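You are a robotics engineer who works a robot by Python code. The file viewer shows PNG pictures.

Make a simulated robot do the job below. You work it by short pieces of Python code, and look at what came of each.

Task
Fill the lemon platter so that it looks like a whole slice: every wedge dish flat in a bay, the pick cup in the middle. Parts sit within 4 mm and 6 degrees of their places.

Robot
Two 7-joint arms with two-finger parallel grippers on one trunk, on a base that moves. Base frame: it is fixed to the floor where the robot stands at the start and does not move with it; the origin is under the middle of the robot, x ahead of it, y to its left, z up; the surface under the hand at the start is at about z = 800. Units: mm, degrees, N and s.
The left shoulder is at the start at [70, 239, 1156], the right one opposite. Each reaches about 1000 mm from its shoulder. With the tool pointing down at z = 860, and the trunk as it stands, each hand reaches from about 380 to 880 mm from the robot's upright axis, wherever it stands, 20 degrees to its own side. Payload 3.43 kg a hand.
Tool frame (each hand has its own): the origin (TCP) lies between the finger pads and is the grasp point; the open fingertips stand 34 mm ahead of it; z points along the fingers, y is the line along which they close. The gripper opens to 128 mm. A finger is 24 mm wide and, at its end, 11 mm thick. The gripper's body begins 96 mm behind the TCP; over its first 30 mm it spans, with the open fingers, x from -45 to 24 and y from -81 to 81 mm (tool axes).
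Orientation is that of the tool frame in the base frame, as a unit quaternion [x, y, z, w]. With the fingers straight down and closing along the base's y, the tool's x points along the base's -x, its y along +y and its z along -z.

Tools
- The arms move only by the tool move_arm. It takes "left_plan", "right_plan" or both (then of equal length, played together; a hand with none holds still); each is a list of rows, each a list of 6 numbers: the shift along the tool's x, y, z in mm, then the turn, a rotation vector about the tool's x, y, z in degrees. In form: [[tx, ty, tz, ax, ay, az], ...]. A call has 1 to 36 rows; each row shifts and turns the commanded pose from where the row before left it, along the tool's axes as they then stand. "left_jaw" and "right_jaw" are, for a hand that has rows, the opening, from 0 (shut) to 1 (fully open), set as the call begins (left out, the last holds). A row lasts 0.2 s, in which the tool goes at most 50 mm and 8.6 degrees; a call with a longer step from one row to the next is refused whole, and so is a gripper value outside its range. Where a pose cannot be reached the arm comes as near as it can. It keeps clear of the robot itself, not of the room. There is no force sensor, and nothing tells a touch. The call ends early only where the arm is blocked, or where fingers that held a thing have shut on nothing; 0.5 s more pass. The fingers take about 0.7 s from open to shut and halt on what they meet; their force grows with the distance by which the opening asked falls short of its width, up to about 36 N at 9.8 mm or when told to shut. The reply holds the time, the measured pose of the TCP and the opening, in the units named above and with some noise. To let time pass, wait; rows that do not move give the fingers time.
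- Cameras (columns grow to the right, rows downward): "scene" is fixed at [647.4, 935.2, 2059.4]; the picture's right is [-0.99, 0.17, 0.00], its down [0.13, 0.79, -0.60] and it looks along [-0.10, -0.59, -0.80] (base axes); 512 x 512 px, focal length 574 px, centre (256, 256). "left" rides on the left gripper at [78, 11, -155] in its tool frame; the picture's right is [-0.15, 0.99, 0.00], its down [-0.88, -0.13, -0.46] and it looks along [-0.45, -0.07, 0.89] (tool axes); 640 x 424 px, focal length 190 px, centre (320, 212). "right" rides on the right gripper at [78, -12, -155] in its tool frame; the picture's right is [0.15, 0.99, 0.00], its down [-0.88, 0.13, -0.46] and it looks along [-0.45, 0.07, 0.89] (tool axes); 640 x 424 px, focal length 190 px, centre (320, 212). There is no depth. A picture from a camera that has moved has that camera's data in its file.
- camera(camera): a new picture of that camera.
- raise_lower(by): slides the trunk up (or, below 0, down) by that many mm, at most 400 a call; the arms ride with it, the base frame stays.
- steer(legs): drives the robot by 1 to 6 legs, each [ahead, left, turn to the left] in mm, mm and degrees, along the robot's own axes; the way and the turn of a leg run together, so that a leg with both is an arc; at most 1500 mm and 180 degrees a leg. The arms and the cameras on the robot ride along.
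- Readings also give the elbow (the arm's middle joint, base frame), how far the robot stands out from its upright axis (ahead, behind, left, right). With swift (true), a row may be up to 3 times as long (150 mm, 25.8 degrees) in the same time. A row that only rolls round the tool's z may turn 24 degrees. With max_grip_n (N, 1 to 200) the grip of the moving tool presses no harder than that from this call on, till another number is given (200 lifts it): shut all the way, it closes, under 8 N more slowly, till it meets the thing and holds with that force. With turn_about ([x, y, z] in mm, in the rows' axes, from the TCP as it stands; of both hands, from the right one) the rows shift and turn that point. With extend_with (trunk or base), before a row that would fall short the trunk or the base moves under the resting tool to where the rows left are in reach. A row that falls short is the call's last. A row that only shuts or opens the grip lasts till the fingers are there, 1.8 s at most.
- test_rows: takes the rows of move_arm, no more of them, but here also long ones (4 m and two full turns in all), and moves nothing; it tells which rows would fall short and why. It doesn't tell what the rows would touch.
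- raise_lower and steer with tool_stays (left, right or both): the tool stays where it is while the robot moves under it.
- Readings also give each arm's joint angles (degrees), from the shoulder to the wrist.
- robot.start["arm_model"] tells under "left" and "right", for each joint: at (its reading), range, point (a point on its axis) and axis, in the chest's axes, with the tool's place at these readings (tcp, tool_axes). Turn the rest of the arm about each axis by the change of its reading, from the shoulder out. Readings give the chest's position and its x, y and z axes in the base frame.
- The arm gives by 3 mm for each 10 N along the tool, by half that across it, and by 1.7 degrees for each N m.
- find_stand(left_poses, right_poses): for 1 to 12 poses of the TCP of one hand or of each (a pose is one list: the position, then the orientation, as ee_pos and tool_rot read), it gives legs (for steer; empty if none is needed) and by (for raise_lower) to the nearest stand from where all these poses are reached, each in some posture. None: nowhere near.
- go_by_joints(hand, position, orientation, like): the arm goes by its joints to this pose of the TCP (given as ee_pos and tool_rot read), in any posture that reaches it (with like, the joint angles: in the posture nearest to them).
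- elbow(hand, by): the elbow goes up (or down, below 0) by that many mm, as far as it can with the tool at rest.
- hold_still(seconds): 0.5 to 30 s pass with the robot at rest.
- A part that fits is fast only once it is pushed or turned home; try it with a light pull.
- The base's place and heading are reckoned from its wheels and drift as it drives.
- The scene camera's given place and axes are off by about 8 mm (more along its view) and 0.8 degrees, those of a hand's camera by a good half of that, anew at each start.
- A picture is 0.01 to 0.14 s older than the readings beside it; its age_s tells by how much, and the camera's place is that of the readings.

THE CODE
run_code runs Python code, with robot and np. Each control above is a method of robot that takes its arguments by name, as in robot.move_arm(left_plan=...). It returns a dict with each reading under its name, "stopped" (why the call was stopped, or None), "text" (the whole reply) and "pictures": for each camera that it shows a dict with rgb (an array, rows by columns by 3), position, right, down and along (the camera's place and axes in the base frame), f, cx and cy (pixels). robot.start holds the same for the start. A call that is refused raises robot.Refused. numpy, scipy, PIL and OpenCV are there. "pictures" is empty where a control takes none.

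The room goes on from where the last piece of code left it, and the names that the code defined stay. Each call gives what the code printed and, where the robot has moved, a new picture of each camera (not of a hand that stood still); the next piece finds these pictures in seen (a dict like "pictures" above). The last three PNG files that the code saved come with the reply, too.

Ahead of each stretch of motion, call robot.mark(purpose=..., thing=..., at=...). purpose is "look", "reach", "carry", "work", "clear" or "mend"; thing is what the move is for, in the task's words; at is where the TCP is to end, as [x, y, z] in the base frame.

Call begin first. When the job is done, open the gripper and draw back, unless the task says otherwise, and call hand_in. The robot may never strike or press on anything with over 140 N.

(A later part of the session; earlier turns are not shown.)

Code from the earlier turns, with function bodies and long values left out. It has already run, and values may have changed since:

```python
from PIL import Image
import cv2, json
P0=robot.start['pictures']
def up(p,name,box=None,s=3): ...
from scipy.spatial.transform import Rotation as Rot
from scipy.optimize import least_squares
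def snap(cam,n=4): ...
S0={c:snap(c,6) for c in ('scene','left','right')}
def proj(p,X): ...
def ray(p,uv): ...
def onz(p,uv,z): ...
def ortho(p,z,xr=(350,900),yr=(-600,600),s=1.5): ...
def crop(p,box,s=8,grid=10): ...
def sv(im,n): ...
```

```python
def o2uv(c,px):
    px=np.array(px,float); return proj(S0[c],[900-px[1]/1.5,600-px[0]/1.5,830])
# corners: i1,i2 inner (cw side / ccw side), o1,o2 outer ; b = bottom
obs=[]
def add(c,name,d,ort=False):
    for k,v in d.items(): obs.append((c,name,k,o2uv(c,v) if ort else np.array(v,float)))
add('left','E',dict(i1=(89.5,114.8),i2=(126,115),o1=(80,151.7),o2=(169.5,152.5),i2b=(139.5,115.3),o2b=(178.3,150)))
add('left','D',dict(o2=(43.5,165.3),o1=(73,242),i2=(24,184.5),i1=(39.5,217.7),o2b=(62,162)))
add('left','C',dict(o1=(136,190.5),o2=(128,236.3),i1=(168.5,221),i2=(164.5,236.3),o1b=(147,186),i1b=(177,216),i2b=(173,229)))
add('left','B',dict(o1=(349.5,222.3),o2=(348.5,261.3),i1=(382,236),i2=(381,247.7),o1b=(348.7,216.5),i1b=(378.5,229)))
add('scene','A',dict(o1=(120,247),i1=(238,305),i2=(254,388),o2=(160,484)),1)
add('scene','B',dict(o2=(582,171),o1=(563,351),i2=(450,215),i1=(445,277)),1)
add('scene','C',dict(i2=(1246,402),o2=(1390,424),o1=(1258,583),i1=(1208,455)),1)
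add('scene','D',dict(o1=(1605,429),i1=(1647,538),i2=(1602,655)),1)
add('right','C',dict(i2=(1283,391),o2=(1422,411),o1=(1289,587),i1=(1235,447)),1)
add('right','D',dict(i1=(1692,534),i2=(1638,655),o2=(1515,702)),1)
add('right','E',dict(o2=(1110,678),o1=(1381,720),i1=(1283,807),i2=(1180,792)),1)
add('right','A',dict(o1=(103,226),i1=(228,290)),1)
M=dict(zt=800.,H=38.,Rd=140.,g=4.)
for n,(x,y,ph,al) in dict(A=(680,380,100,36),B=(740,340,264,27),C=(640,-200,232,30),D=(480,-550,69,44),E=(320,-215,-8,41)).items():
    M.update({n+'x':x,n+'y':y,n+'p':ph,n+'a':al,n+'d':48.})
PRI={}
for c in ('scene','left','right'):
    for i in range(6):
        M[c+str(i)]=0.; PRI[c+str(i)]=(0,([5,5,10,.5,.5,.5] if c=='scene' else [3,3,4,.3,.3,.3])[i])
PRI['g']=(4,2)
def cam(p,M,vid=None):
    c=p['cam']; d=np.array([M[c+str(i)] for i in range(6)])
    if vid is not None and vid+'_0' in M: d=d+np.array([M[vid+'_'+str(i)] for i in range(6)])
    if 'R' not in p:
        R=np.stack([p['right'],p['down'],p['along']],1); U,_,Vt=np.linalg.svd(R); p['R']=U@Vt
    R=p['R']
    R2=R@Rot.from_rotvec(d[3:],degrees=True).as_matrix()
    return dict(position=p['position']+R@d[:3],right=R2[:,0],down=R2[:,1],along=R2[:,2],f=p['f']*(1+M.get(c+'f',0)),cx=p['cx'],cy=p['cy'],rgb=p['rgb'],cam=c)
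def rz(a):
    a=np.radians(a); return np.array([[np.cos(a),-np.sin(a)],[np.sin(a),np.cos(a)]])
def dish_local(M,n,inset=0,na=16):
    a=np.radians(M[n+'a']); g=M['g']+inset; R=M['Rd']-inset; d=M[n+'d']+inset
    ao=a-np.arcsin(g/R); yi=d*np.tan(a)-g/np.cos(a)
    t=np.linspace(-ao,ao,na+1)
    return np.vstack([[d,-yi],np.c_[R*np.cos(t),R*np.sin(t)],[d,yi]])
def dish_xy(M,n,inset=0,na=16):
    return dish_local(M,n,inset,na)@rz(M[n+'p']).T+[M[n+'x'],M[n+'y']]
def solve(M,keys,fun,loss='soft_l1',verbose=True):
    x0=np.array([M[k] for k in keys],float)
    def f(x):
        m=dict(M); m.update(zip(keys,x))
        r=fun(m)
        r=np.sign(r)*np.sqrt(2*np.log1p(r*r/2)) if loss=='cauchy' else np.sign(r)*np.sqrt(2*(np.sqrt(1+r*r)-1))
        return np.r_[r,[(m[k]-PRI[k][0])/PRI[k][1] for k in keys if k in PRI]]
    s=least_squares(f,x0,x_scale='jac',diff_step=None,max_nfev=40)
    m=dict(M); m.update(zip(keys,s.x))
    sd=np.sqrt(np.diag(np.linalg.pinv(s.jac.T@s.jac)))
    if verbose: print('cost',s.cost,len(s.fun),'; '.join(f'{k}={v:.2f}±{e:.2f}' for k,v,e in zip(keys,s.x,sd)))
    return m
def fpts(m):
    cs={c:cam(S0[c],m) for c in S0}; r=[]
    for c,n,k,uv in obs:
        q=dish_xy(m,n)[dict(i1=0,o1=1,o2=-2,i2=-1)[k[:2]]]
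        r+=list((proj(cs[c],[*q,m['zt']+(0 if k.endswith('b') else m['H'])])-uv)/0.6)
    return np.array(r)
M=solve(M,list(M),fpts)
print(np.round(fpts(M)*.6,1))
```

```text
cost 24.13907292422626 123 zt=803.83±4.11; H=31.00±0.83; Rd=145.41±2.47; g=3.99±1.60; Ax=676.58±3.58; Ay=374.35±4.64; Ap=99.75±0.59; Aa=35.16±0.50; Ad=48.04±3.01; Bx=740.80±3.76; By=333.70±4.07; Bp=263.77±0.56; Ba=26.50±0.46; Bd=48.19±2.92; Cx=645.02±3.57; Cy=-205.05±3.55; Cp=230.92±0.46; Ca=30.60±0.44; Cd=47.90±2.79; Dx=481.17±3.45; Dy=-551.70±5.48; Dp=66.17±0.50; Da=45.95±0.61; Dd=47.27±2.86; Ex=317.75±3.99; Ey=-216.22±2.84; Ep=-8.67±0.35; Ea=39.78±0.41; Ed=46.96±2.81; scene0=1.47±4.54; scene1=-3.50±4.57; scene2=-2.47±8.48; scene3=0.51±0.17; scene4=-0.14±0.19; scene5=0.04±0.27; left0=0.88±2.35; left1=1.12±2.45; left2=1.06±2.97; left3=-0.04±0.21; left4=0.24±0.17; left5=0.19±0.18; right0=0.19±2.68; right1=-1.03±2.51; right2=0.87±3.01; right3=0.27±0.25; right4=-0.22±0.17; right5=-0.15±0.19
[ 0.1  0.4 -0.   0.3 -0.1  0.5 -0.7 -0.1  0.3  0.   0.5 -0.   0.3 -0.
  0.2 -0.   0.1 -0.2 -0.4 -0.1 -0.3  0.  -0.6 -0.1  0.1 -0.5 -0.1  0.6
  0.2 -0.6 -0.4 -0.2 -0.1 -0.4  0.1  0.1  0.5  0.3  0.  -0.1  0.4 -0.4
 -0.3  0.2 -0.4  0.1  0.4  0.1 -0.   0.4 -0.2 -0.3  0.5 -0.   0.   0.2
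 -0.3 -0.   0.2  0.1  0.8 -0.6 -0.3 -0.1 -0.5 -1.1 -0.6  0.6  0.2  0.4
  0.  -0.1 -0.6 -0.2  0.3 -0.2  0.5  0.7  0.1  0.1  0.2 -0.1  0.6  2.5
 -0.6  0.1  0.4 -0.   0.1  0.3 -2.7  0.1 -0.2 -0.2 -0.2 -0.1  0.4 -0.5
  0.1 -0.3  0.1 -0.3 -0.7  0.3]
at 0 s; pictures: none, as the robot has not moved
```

```python
from scipy.ndimage import map_coordinates, gaussian_filter1d
def circ(cx,cy,R,z,n=72):
    t=np.arange(n)*2*np.pi/n; N=np.c_[np.cos(t),np.sin(t),0*t]
    return np.array([cx,cy,z])+R*N,N
def dish_curve(m,n,inset=0):
    L=dish_local(m,n,inset,24); P=[];N=[]
    def seg(a,b,k):
        l=np.linalg.norm(b-a); t=np.linspace(3.5/l,1-3.5/l,k)[:,None]; d=(b-a)/l
        P.append(a+t*(b-a)); N.append(np.tile([d[1],-d[0]],(k,1)))
    seg(L[0],L[1],14); P.append(L[2:-2]); N.append(L[2:-2]/np.linalg.norm(L[2:-2],axis=1)[:,None]); seg(L[-2],L[-1],14); seg(L[-1],L[0],8)
    P=np.vstack(P);N=np.vstack(N)
    return np.c_[P,np.zeros(len(P))],np.c_[N,np.zeros(len(P))]
def dish_T(m,n,v):
    st=v.get('state',{}).get(n,'')
    if st is None: return None
    if st=='held':
        Rt,pt=v['toolR'],v['toolp']
        R0,p0=HOLD[n]
        dR=Rot.from_rotvec([m[n+'h%d'%i] for i in (3,4,5)],degrees=True).as_matrix()
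        piv=np.array([0,0,30.])
        return Rt@dR@R0, pt+Rt@(dR@(p0-piv)+piv+np.array([m[n+'h%d'%i] for i in range(3)]))
    R=np.eye(3); R[:2,:2]=rz(m[n+st+'p'])
    return R,np.array([m[n+st+'x'],m[n+st+'y'],m['zt']+(m.get(n+st+'z',m.get('Hf',0)) if st else 0)])
def curves(m,v):
    C={}; zt=m['zt']
    for n in v.get('dishes','ABCDE'):
        T=dish_T(m,n,v)
        if T is None: continue
        R,p=T; P,N=dish_curve(m,n)
        C[n+'t']=((P+[0,0,m['H']])@R.T+p,N@R.T); C[n+'b']=(P@R.T+p,N@R.T)
    if v.get('plat',True):
        s=v.get('pst',''); x,y=m['Px'+s],m['Py'+s]; da=m.get('Pa'+s,0)
        C['Pot']=circ(x,y,m['Ro'],zt+m['Hp']); C['Pob']=circ(x,y,m['Ro'],zt)
        C['Pm']=circ(x,y,m['Rm'],zt+m['Hp'])
        C['Pit']=circ(x,y,m['Ri'],zt+m['Hp']); C['Pib']=circ(x,y,m['Ri'],zt+m['Hf'])
        C['Pht']=circ(x,y,m['Rh'],zt+m['Hh'],36); C['Phb']=circ(x,y,m['Rh'],zt+m['Hf'],36)
        C['Pc']=circ(x,y,m['Rc'],zt+m['Hh'],24)
        P=[];N=[]
        for i in range(5):
            a=np.radians(m['s%d'%i]+da); u=np.array([np.cos(a),np.sin(a),0]); w=np.array([-u[1],u[0],0])
            for sg in (1,-1):
                P.append(np.array([x,y,zt])+np.linspace(60,132,10)[:,None]*u+sg*w*m['ts']/2); N.append(np.tile(sg*w,(10,1)))
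        P=np.vstack(P);N=np.vstack(N)
        C['Pst']=(P+[0,0,m['Hs']],N); C['Psb']=(P+[0,0,m['Hf']],N)
    if v.get('cup',True):
        C['Kt']=circ(m['Kx'],m['Ky'],m['Kr'],zt+m['Kz']+m['Kh'],24); C['Kb']=circ(m['Kx'],m['Ky'],m['Kr'],zt+m['Kz'],24)
        C['St']=circ(m['Sx'],m['Sy'],m['Sr'],zt+m['Sz'],36)
    return C
def chans(v):
    if 'ch' not in v:
        f=v['rgb'].astype(float); R,G,B=f[...,0],f[...,1],f[...,2]
        v['ch']=dict(y=(R+G)/2-B,b=B,l=f.mean(2),g=G-(R+B)/2)
        occ=(cv2.GaussianBlur(R-B,(0,0),1.0)<v.get('occth',4))&(cv2.GaussianBlur(v['ch']['g'],(0,0),1.0)<8)
        occ=cv2.morphologyEx(occ.astype(np.uint8),cv2.MORPH_OPEN,np.ones((5,5)))
        for poly in v.get('polys',[]): cv2.fillPoly(occ,[np.array(poly,np.int32)],1)
        v['occ']=cv2.dilate(occ,np.ones((9,9)))
    return v['ch']
def measure(m,vid,rad=2.5):
    v=V[vid]; c=cam(v,m,vid); ch=chans(v); out={}
    C=curves(m,v)
    H,W=v['rgb'].shape[:2]
    dm={}
    for n in 'ABCDE':
        if n+'t' in C:
            X=np.vstack([C[n+'t'][0],C[n+'b'][0]])
            if ((X-c['position'])@c['along']).min()<10: continue
            k=np.zeros((H,W),np.uint8); cv2.fillConvexPoly(k,cv2.convexHull(proj(c,X).astype(np.int32)),1); dm[n]=cv2.dilate(k,np.ones((5,5)))
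    for k,(P,N) in C.items():
        if k in v.get('skip',()): continue
        d=c['position']-P; face=np.einsum('ij,ij->i',d,N)/np.linalg.norm(d,axis=1)
        if k[0] in 'ABCDE':
            st=v.get('state',{}).get(k[0],'')
            if k[1]=='b' and st not in ('','held'): continue
            sel=face<0 if k[1]=='t' else face>0; cn,pol,th='y',-1,8
        elif k=='Pot': sel=face<0; cn,pol,th='y',-1,6
        elif k=='Pob': sel=face>0; cn,pol,th='y',-1,6
        elif k=='Pm': sel=face<9; cn,pol,th='b',-1,8
        elif k=='Pit': sel=face>0.03; cn,pol,th='l',1,5
        elif k=='Pib': sel=face<-0.1; cn,pol,th='l',1,5
        elif k in('Pht','Pst','St'): sel=face<0; cn,pol,th='l',-1,4
        elif k in('Phb','Psb'): sel=face>0; cn,pol,th='l',-1,4
        elif k=='Pc': sel=face>0; cn,pol,th='l',1,5
        elif k=='Kt': sel=face<0; cn,pol,th='b',1,8
        elif k=='Kb': sel=face>0; cn,pol,th='b',1,8
        sel&=(-d@c['along'])>30
        uv=proj(c,P); T=np.cross([0,0,1],N); t=proj(c,P+T*.1)-uv; t/=np.linalg.norm(t,axis=1)[:,None]
        n=np.c_[t[:,1],-t[:,0]]; n*=np.sign(np.einsum('ij,ij->i',n,proj(c,P+N*.1)-uv))[:,None]
        sel&=(uv[:,0]>5)&(uv[:,0]<W-5)&(uv[:,1]>5)&(uv[:,1]<H-5)
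        idx=[];tg=[]
        s=np.arange(-rad-1.5,rad+1.51,.1)
        for i in np.where(sel)[0]:
            iu,iv=int(uv[i,0]),int(uv[i,1])
            if v['occ'][iv,iu]: continue
            if any(dm[q][iv,iu] for q in dm if q!=k[0] and not v.get('state',{}).get(k[0],'')=='held'): continue
            pr=np.mean([map_coordinates(ch[cn],((uv[i]+o*t[i]+s[:,None]*n[i])-.5)[:,::-1].T,order=1) for o in (-1,0,1)],0)
            g=pol*gaussian_filter1d(pr,5,order=1,mode='nearest')*10
            g=g[15:-15]; j=g.argmax()
            if j==0 or j==len(g)-1 or g[j]<th: continue
            idx.append(i); tg.append(uv[i]+s[15+j]*n[i])
        if idx: out[k]=(np.array(idx),np.array(tg),n[idx],pol,cn)
    v['meas']=out
def resid(m,vid,split=False):
    v=V[vid]; c=cam(v,m,vid); C=curves(m,v); r={}
    for k,(idx,tg,n,pol,cn) in v['meas'].items():
        r[k]=np.einsum('ij,ij->i',proj(c,C[k][0][idx])-tg,n)-pol*m.get(v['cam']+'bias'+cn,0)
    return r if split else np.concatenate([r[k]/(0.9 if k in('Pib','Phb','Psb','Pot') else 0.5) for k in r])
def fit(m,keys,vids,rads=(3,2,1.5)):
    for j,rad in enumerate(rads):
        for vid in vids: measure(m,vid,rad)
        m=solve(m,keys,lambda q:np.concatenate([resid(q,vid) for vid in vids]),'cauchy',verbose=j==len(rads)-1)
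    return m
def overlay(m,vid,box,s=6,allc=False):
    v=V[vid]; c=cam(v,m,vid); im=crop(v,box,s,0); C=curves(m,v)
    for k,(P,N) in C.items():
        ok=((P-c['position'])@c['along'])>20
        uv=(proj(c,P)-box[:2])*s
        used=v.get('meas',{}).get(k,([],))[0]
        for i,q in enumerate(uv):
            if not ok[i]: continue
            if i in used: cv2.circle(im,tuple(int(a) for a in q),2,(255,0,0),-1)
            elif allc: cv2.circle(im,tuple(int(a) for a in q),1,(0,0,255),-1)
    return im
V={'s0':S0['scene'],'l0':S0['left'],'r0':S0['right']}
V['s0']['polys']=[[(243,135),(243,216),(258,232),(263,240),(263,275),(270,280),(272,292),(300,340),(340,300),(280,135)]]
for c in S0: print(c,onz(cam(S0[c],M),dict(scene=(226.5,260),left=(263,198.5),right=(418.5,217))[c],M['zt']+20))
for z in (8,70):
  print(z,onz(cam(S0['scene'],M),[(237,353.5),(236.5,345.3)],M['zt']+z),onz(cam(S0['right'],M),[(523,241),(536,247.5)],M['zt']+z))
```

```text
scene [572.53878014   7.90358585 823.8290626 ]
left [575.73791372  12.4875627  823.8290626 ]
right [573.37194662  21.15455103 823.8290626 ]
8 [[585.25371541 283.44498009 811.8290626 ]
 [583.17994934 261.17922945 811.8290626 ]] [[608.42448752 349.29318243 811.8290626 ]
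 [623.70230984 400.23896162 811.8290626 ]]
70 [[588.24931175 315.67687097 873.8290626 ]
 [586.27826948 294.51405215 873.8290626 ]] [[576.55579704 263.64631328 873.8290626 ]
 [589.69407893 307.45753155 873.8290626 ]]
at 0 s; pictures: none, as the robot has not moved
```

```python
M.update(Px=574,Py=11,Ro=158,Rm=153,Ri=148,Hp=26,Hf=6,Rh=45,Hh=24,Rc=23,Hs=20,ts=4,s0=-3,s1=52,s2=142,s3=204,s4=275,Kx=585,Ky=287,Kr=21,Kz=10,Kh=55,Sx=585,Sy=284,Sr=59,Sz=10)
PRI.update(Hf=(6,3),ts=(4,2),Hs=(18,8),Kz=(8,5),Sz=(10,6))
for c in S0:
    for cn in 'ybl': M[c+'bias'+cn]=0; PRI[c+'bias'+cn]=(0,0.2)
for vid in V: measure(M,vid,3)
sv(overlay(M,'s0',(140,205,290,385),6,1),'a');sv(overlay(M,'l0',(180,115,420,270),6,1),'b');sv(overlay(M,'r0',(345,140,595,295),6,1),'c')
```

```text
at 0 s; pictures: a.png, b.png, c.png
```

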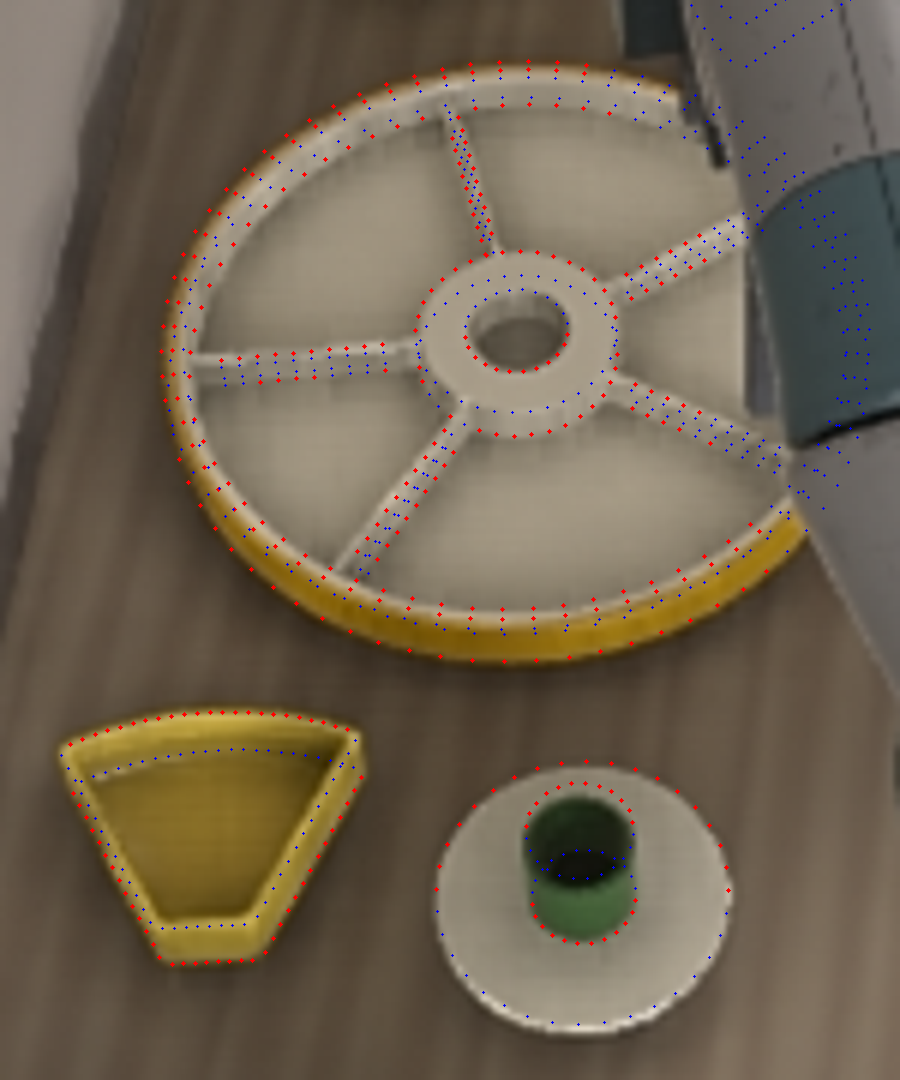

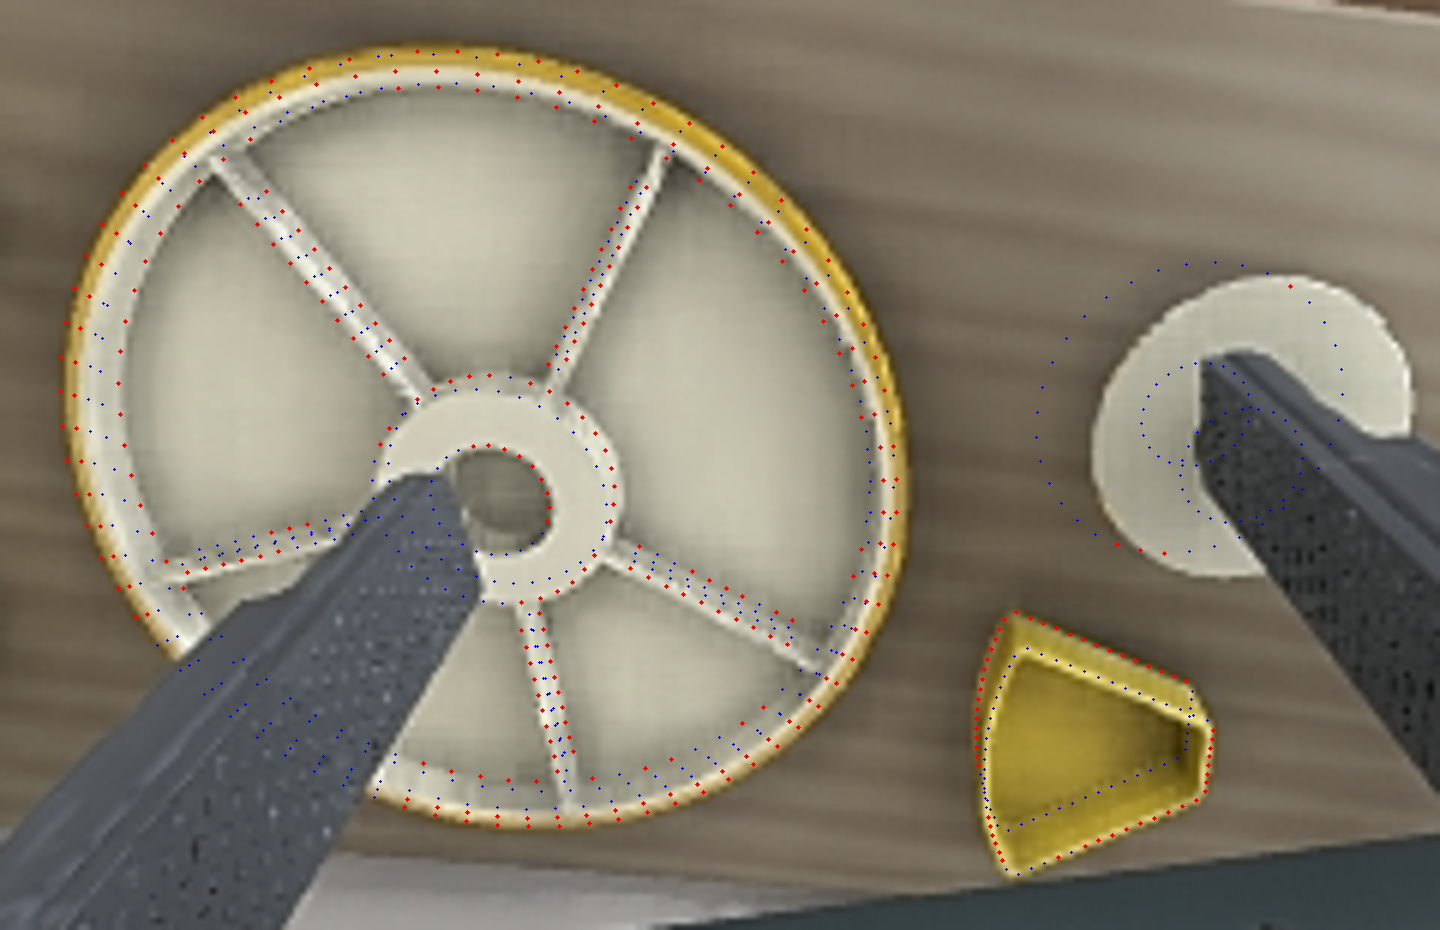

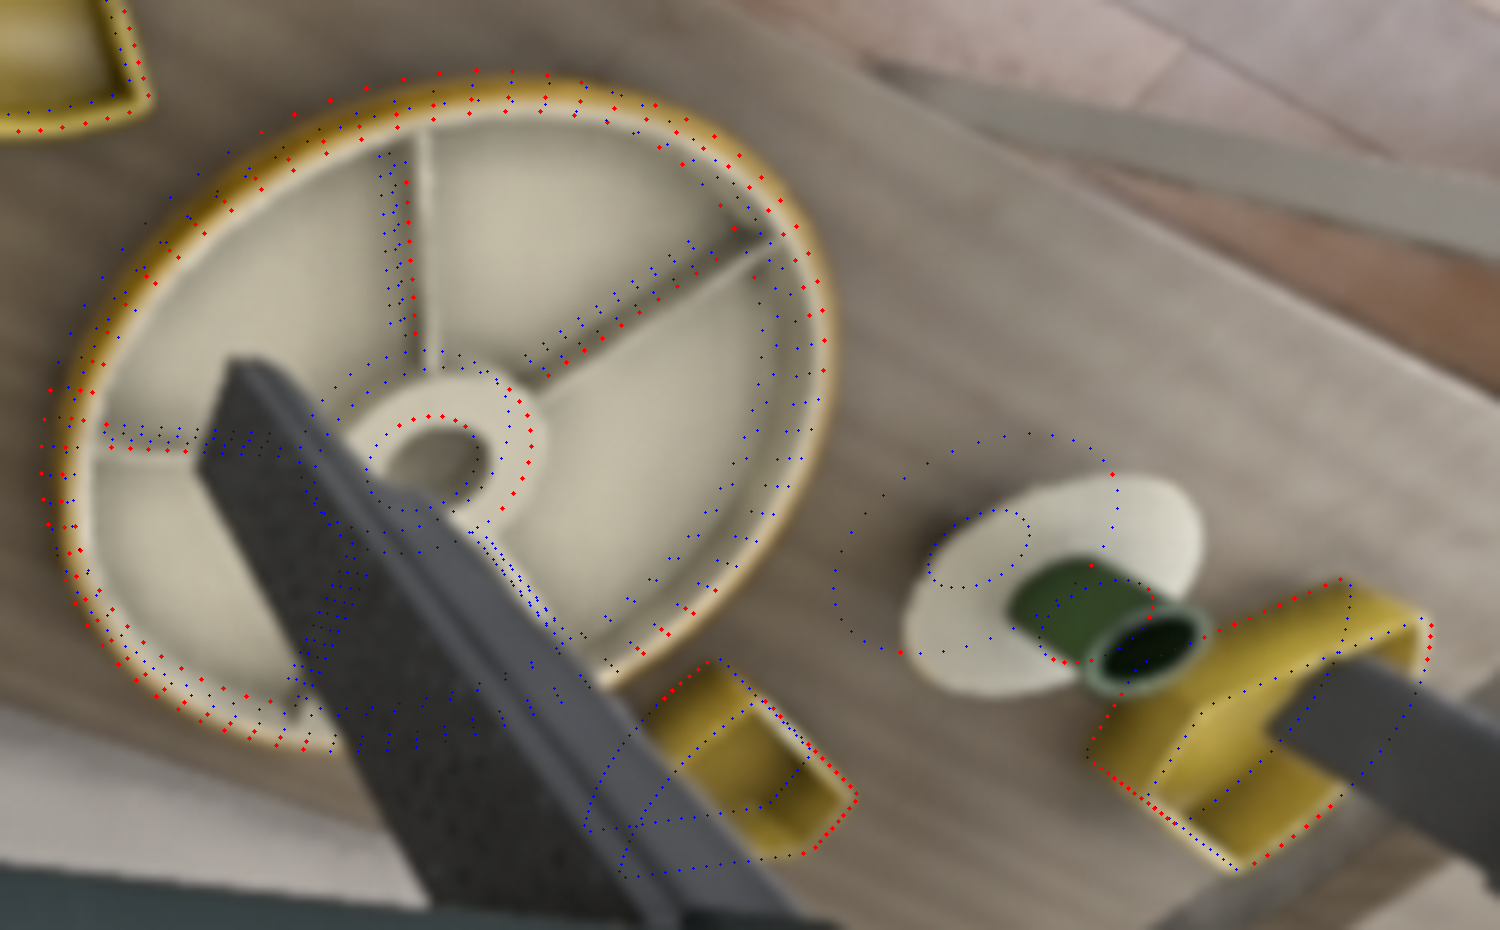

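```python
import inspect
_curves=curves
def curves(m,v):
    C=_curves(m,v)
    if 'Pob' in C: C['Pob']=(C['Pob'][0]+[0,0,m['Hb']],C['Pob'][1])
    return C
M.update(Hb=8,Hp=34,Hf=14,Hh=30,Hs=28,Py=14,Px=574,Sz=38,Kz=38,Kh=48,Sy=299,Ky=300,Sx=586,Kx=586,Rm=155,Ri=150)
PRI.update(Hf=(14,6),Hs=(28,8),Kz=(38,10),Sz=(38,10))
import time;t=time.time()
M=fit(M,list(M),list(V),(3,2.5,2,1.5));print(time.time()-t)
sv(overlay(M,'s0',(140,205,290,385),6,1),'a');sv(overlay(M,'l0',(180,115,420,270),6,1),'b');sv(overlay(M,'r0',(345,140,595,295),6,1),'c')
for vid in V: print(vid,{k:(len(r),round(r.mean(),2),round(r.std(),2)) for k,r in resid(M,vid,1).items()})
```

```text
cost 163.79359692696866 1574 zt=806.45±3.71; H=28.84±0.48; Rd=144.07±1.49; g=2.97±0.82; Ax=675.44±2.84; Ay=376.39±3.39; Ap=100.05±0.28; Aa=35.62±0.21; Ad=46.54±1.42; Bx=739.91±3.07; By=332.06±3.17; Bp=263.40±0.35; Ba=26.39±0.23; Bd=46.53±1.39; Cx=642.86±2.84; Cy=-204.46±2.77; Cp=230.52±0.30; Ca=30.96±0.20; Cd=45.97±1.36; Dx=479.98±2.95; Dy=-547.41±4.19; Dp=66.28±0.27; Da=46.26±0.24; Dd=45.22±1.40; Ex=318.41±2.76; Ey=-215.18±2.56; Ep=-8.75±0.24; Ea=40.17±0.19; Ed=44.73±1.35; scene0=3.93±3.66; scene1=-4.49±3.49; scene2=-1.04±7.80; scene3=0.46±0.11; scene4=-0.19±0.13; scene5=0.10±0.18; left0=2.04±2.20; left1=4.24±2.13; left2=1.58±2.64; left3=0.49±0.10; left4=0.20±0.09; left5=0.22±0.15; right0=-0.01±2.61; right1=-3.54±2.30; right2=1.12±2.75; right3=0.18±0.12; right4=-0.03±0.09; right5=-0.16±0.15; Px=571.90±2.39; Py=16.29±2.11; Ro=157.76±0.98; Rm=152.78±0.94; Ri=147.23±0.92; Hp=27.54±0.44; Hf=8.64±0.65; Rh=45.16±0.47; Hh=25.04±0.78; Rc=21.01±0.47; Hs=25.47±0.84; ts=4.81±0.70; s0=-3.90±0.28; s1=50.08±0.27; s2=141.46±0.25; s3=203.37±0.24; s4=275.51±0.25; Kx=585.92±2.49; Ky=300.60±2.75; Kr=21.35±0.54; Kz=36.90±0.90; Kh=38.33±2.66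; Sx=585.62±2.51; Sy=300.47±2.71; Sr=58.13±0.52; Sz=33.33±0.75; scenebiasy=0.13±0.09; scenebiasb=0.05±0.11; scenebiasl=0.01±0.11; leftbiasy=-0.00±0.11; leftbiasb=-0.16±0.13; leftbiasl=-0.10±0.13; rightbiasy=0.04±0.10; rightbiasb=0.37±0.12; rightbiasl=0.13±0.12; Hb=7.48±0.86
12.19046139717102
s0 {'At': (36, np.float64(0.01), np.float64(0.15)), 'Ab': (23, np.float64(-0.02), np.float64(0.06)), 'Bt': (23, np.float64(-0.07), np.float64(0.09)), 'Bb': (36, np.float64(0.07), np.float64(0.18)), 'Ct': (37, np.float64(0.0), np.float64(0.15)), 'Cb': (22, np.float64(0.08), np.float64(0.16)), 'Dt': (22, np.float64(0.05), np.float64(0.13)), 'Db': (18, np.float64(0.04), np.float64(0.09)), 'Pot': (24, np.float64(-0.2), np.float64(0.16)), 'Pob': (24, np.float64(-0.15), np.float64(0.35)), 'Pm': (48, np.float64(-0.0), np.float64(0.27)), 'Pit': (24, np.float64(0.0), np.float64(0.15)), 'Pib': (22, np.float64(0.22), np.float64(0.22)), 'Pht': (18, np.float64(0.02), np.float64(0.22)), 'Phb': (15, np.float64(0.03), np.float64(0.29)), 'Pc': (12, np.float64(0.04), np.float64(0.15)), 'Pst': (41, np.float64(-0.0), np.float64(0.25)), 'Psb': (41, np.float64(0.23), np.float64(0.46)), 'Kt': (12, np.float64(-0.02), np.float64(0.11)), 'Kb': (12, np.float64(0.02), np.float64(0.07)), 'St': (20, np.float64(-0.01), np.float64(0.15))}
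l0 {'At': (20, np.float64(0.05), np.float64(0.19)), 'Ab': (13, np.float64(-0.02), np.float64(0.16)), 'Bt': (23, np.float64(-0.16), np.float64(0.25)), 'Bb': (30, np.float64(0.22), np.float64(0.39)), 'Ct': (37, np.float64(-0.0), np.float64(0.14)), 'Cb': (22, np.float64(0.02), np.float64(0.17)), 'Dt': (36, np.float64(-0.1), np.float64(0.26)), 'Db': (23, np.float64(-0.23), np.float64(0.28)), 'Et': (38, np.float64(0.03), np.float64(0.12)), 'Eb': (21, np.float64(0.19), np.float64(0.16)), 'Pot': (46, np.float64(-0.05), np.float64(0.11)), 'Pob': (17, np.float64(0.15), np.float64(0.18)), 'Pm': (63, np.float64(0.01), np.float64(0.2)), 'Pit': (16, np.float64(-0.14), np.float64(0.17)), 'Pib': (29, np.float64(-0.01), np.float64(0.43)), 'Pht': (9, np.float64(-0.01), np.float64(0.2)), 'Phb': (15, np.float64(-0.21), np.float64(0.2)), 'Pc': (9, np.float64(0.03), np.float64(0.12)), 'Pst': (45, np.float64(0.04), np.float64(0.34)), 'Psb': (43, np.float64(-0.0), np.float64(0.18)), 'St': (12, np.float64(-0.03), np.float64(0.12))}
r0 {'At': (11, np.float64(0.04), np.float64(0.36)), 'Ab': (27, np.float64(0.16), np.float64(0.47)), 'Bt': (19, np.float64(0.01), np.float64(0.41)), 'Bb': (5, np.float64(0.15), np.float64(0.17)), 'Ct': (26, np.float64(-0.07), np.float64(0.29)), 'Cb': (33, np.float64(-0.01), np.float64(0.33)), 'Dt': (34, np.float64(0.01), np.float64(0.18)), 'Db': (11, np.float64(0.29), np.float64(0.1)), 'Et': (59, np.float64(-0.12), np.float64(0.21)), 'Pot': (36, np.float64(-0.33), np.float64(0.25)), 'Pob': (25, np.float64(0.19), np.float64(0.24)), 'Pm': (62, np.float64(-0.08), np.float64(0.34)), 'Pit': (25, np.float64(0.07), np.float64(0.28)), 'Pib': (12, np.float64(-0.08), np.float64(0.48)), 'Pht': (10, np.float64(0.08), np.float64(0.24)), 'Phb': (2, np.float64(0.05), np.float64(0.05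)), 'Pc': (8, np.float64(-0.1), np.float64(0.12)), 'Pst': (10, np.float64(-0.26), np.float64(0.21)), 'Kb': (12, np.float64(-0.0), np.float64(0.12)), 'St': (17, np.float64(0.1), np.float64(0.49))}
at 0 s; pictures: a.png, b.png, c.png
```

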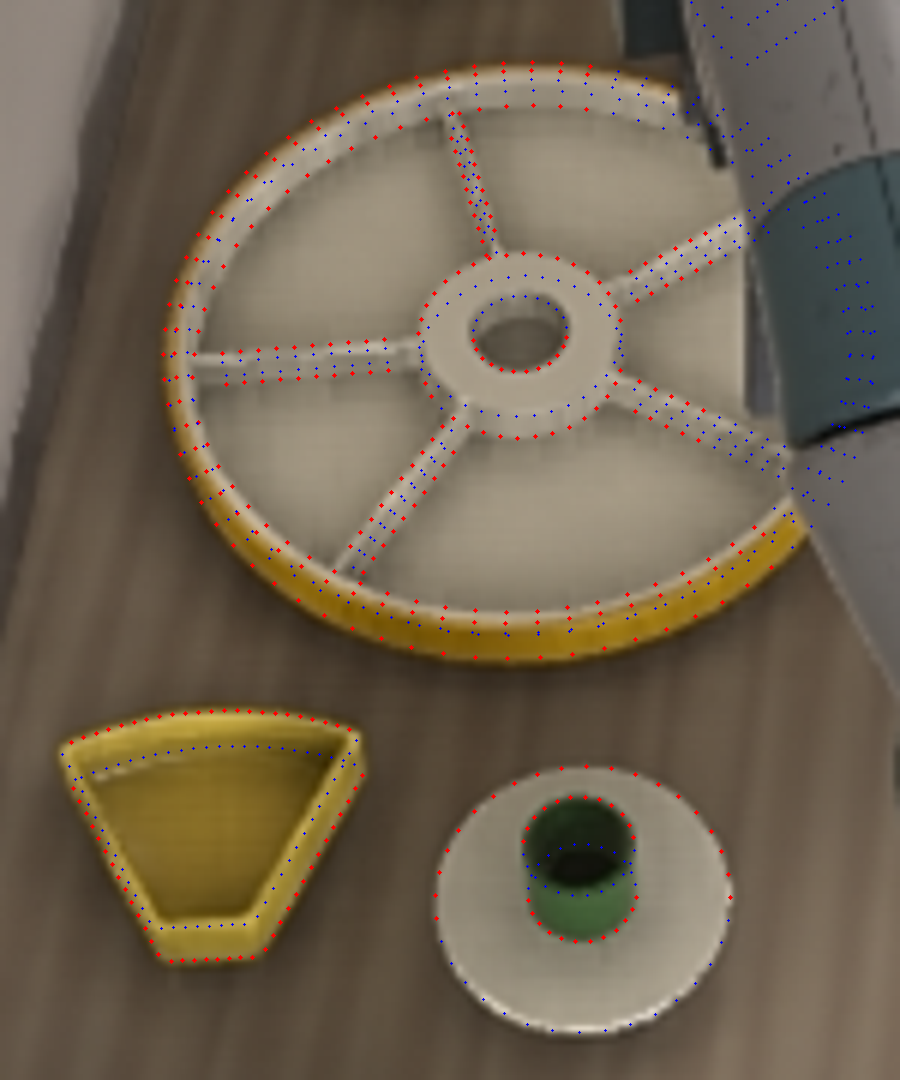

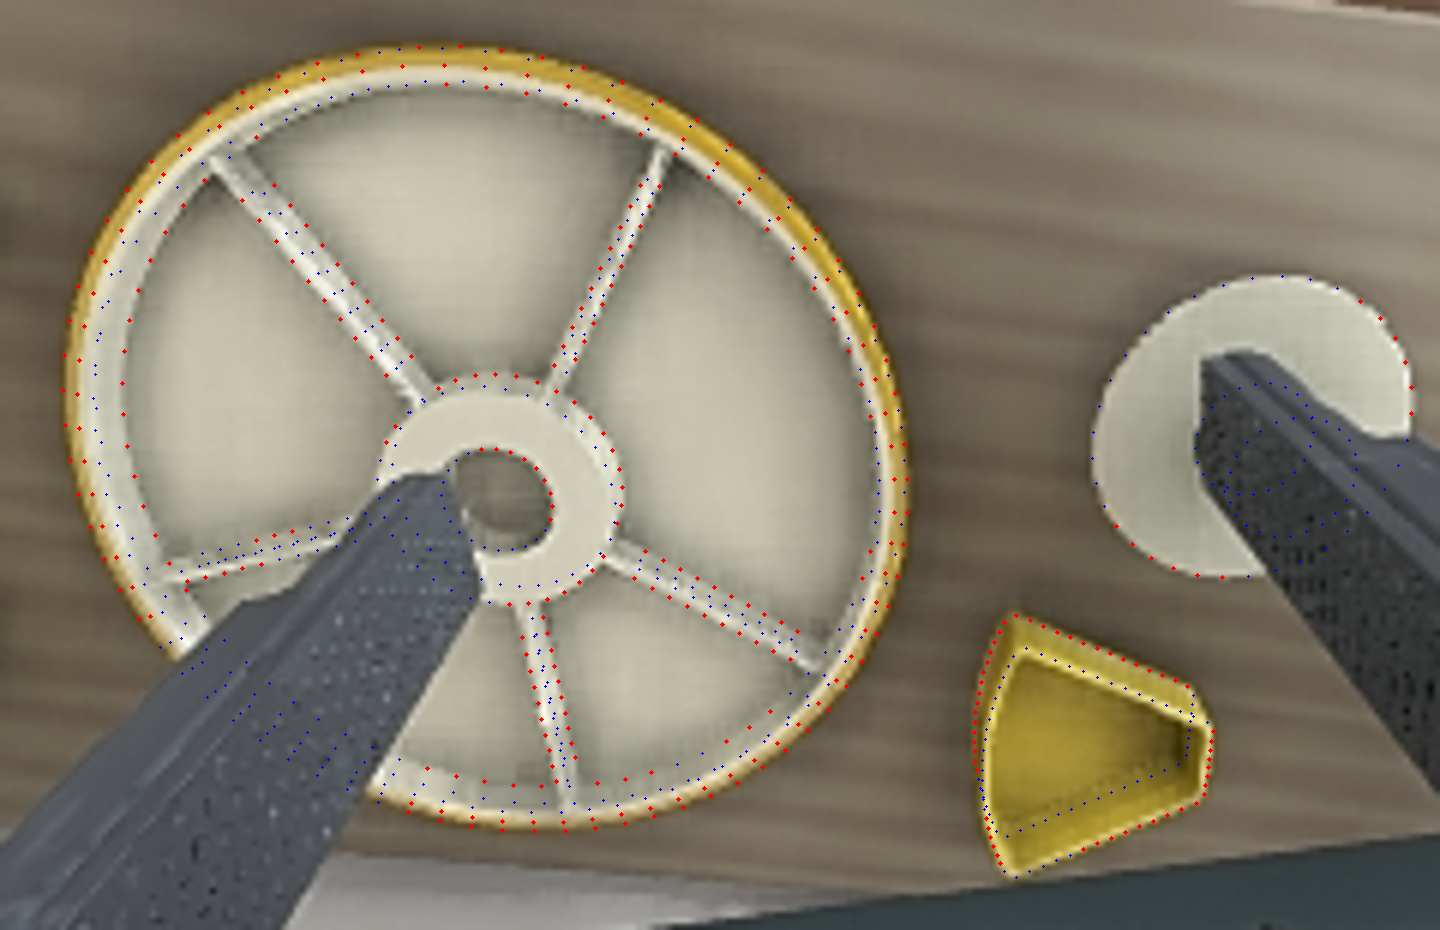

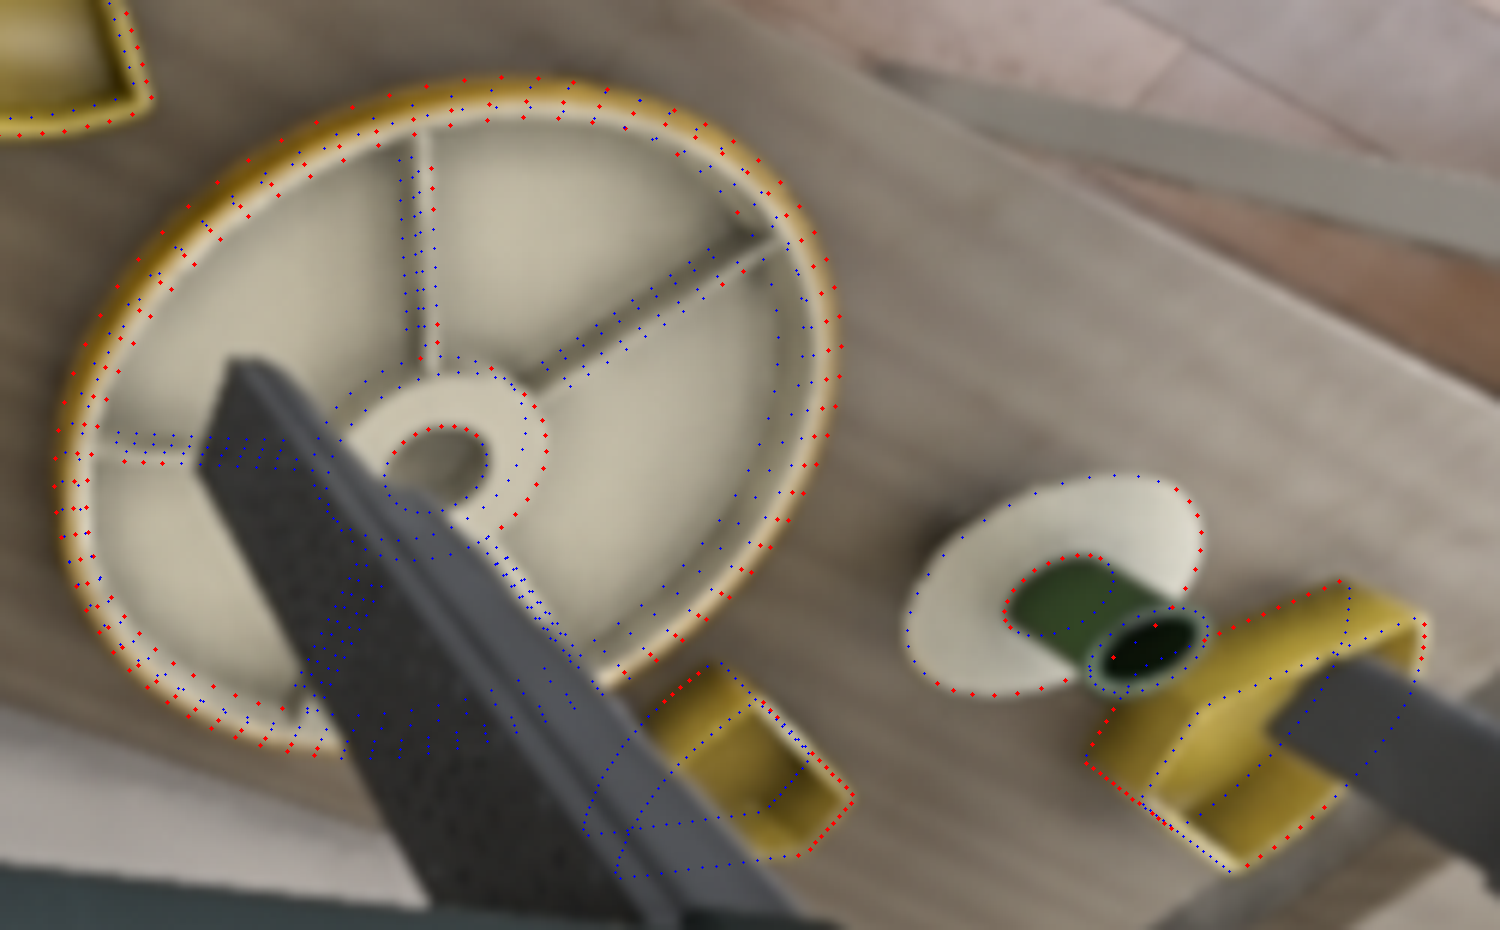

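```python
def bright(p,g=0.6):
    q=dict(p); q['rgb']=(255*(p['rgb']/255.)**g).astype(np.uint8); return q
sv(np.hstack([crop(bright(V['l0']),(215,180,275,240),14,5),crop(bright(V['l0']),(365,160,425,220),14,5)]),'a')
sv(np.hstack([crop(bright(V['r0']),(215,170,275,230),14,5),crop(bright(V['r0']),(365,190,425,250),14,5)]),'b')
sv(crop(bright(V['l0']),(90,160,560,424),4,20),'c')
```

```text
at 0 s; pictures: a.png, b.png, c.png
```

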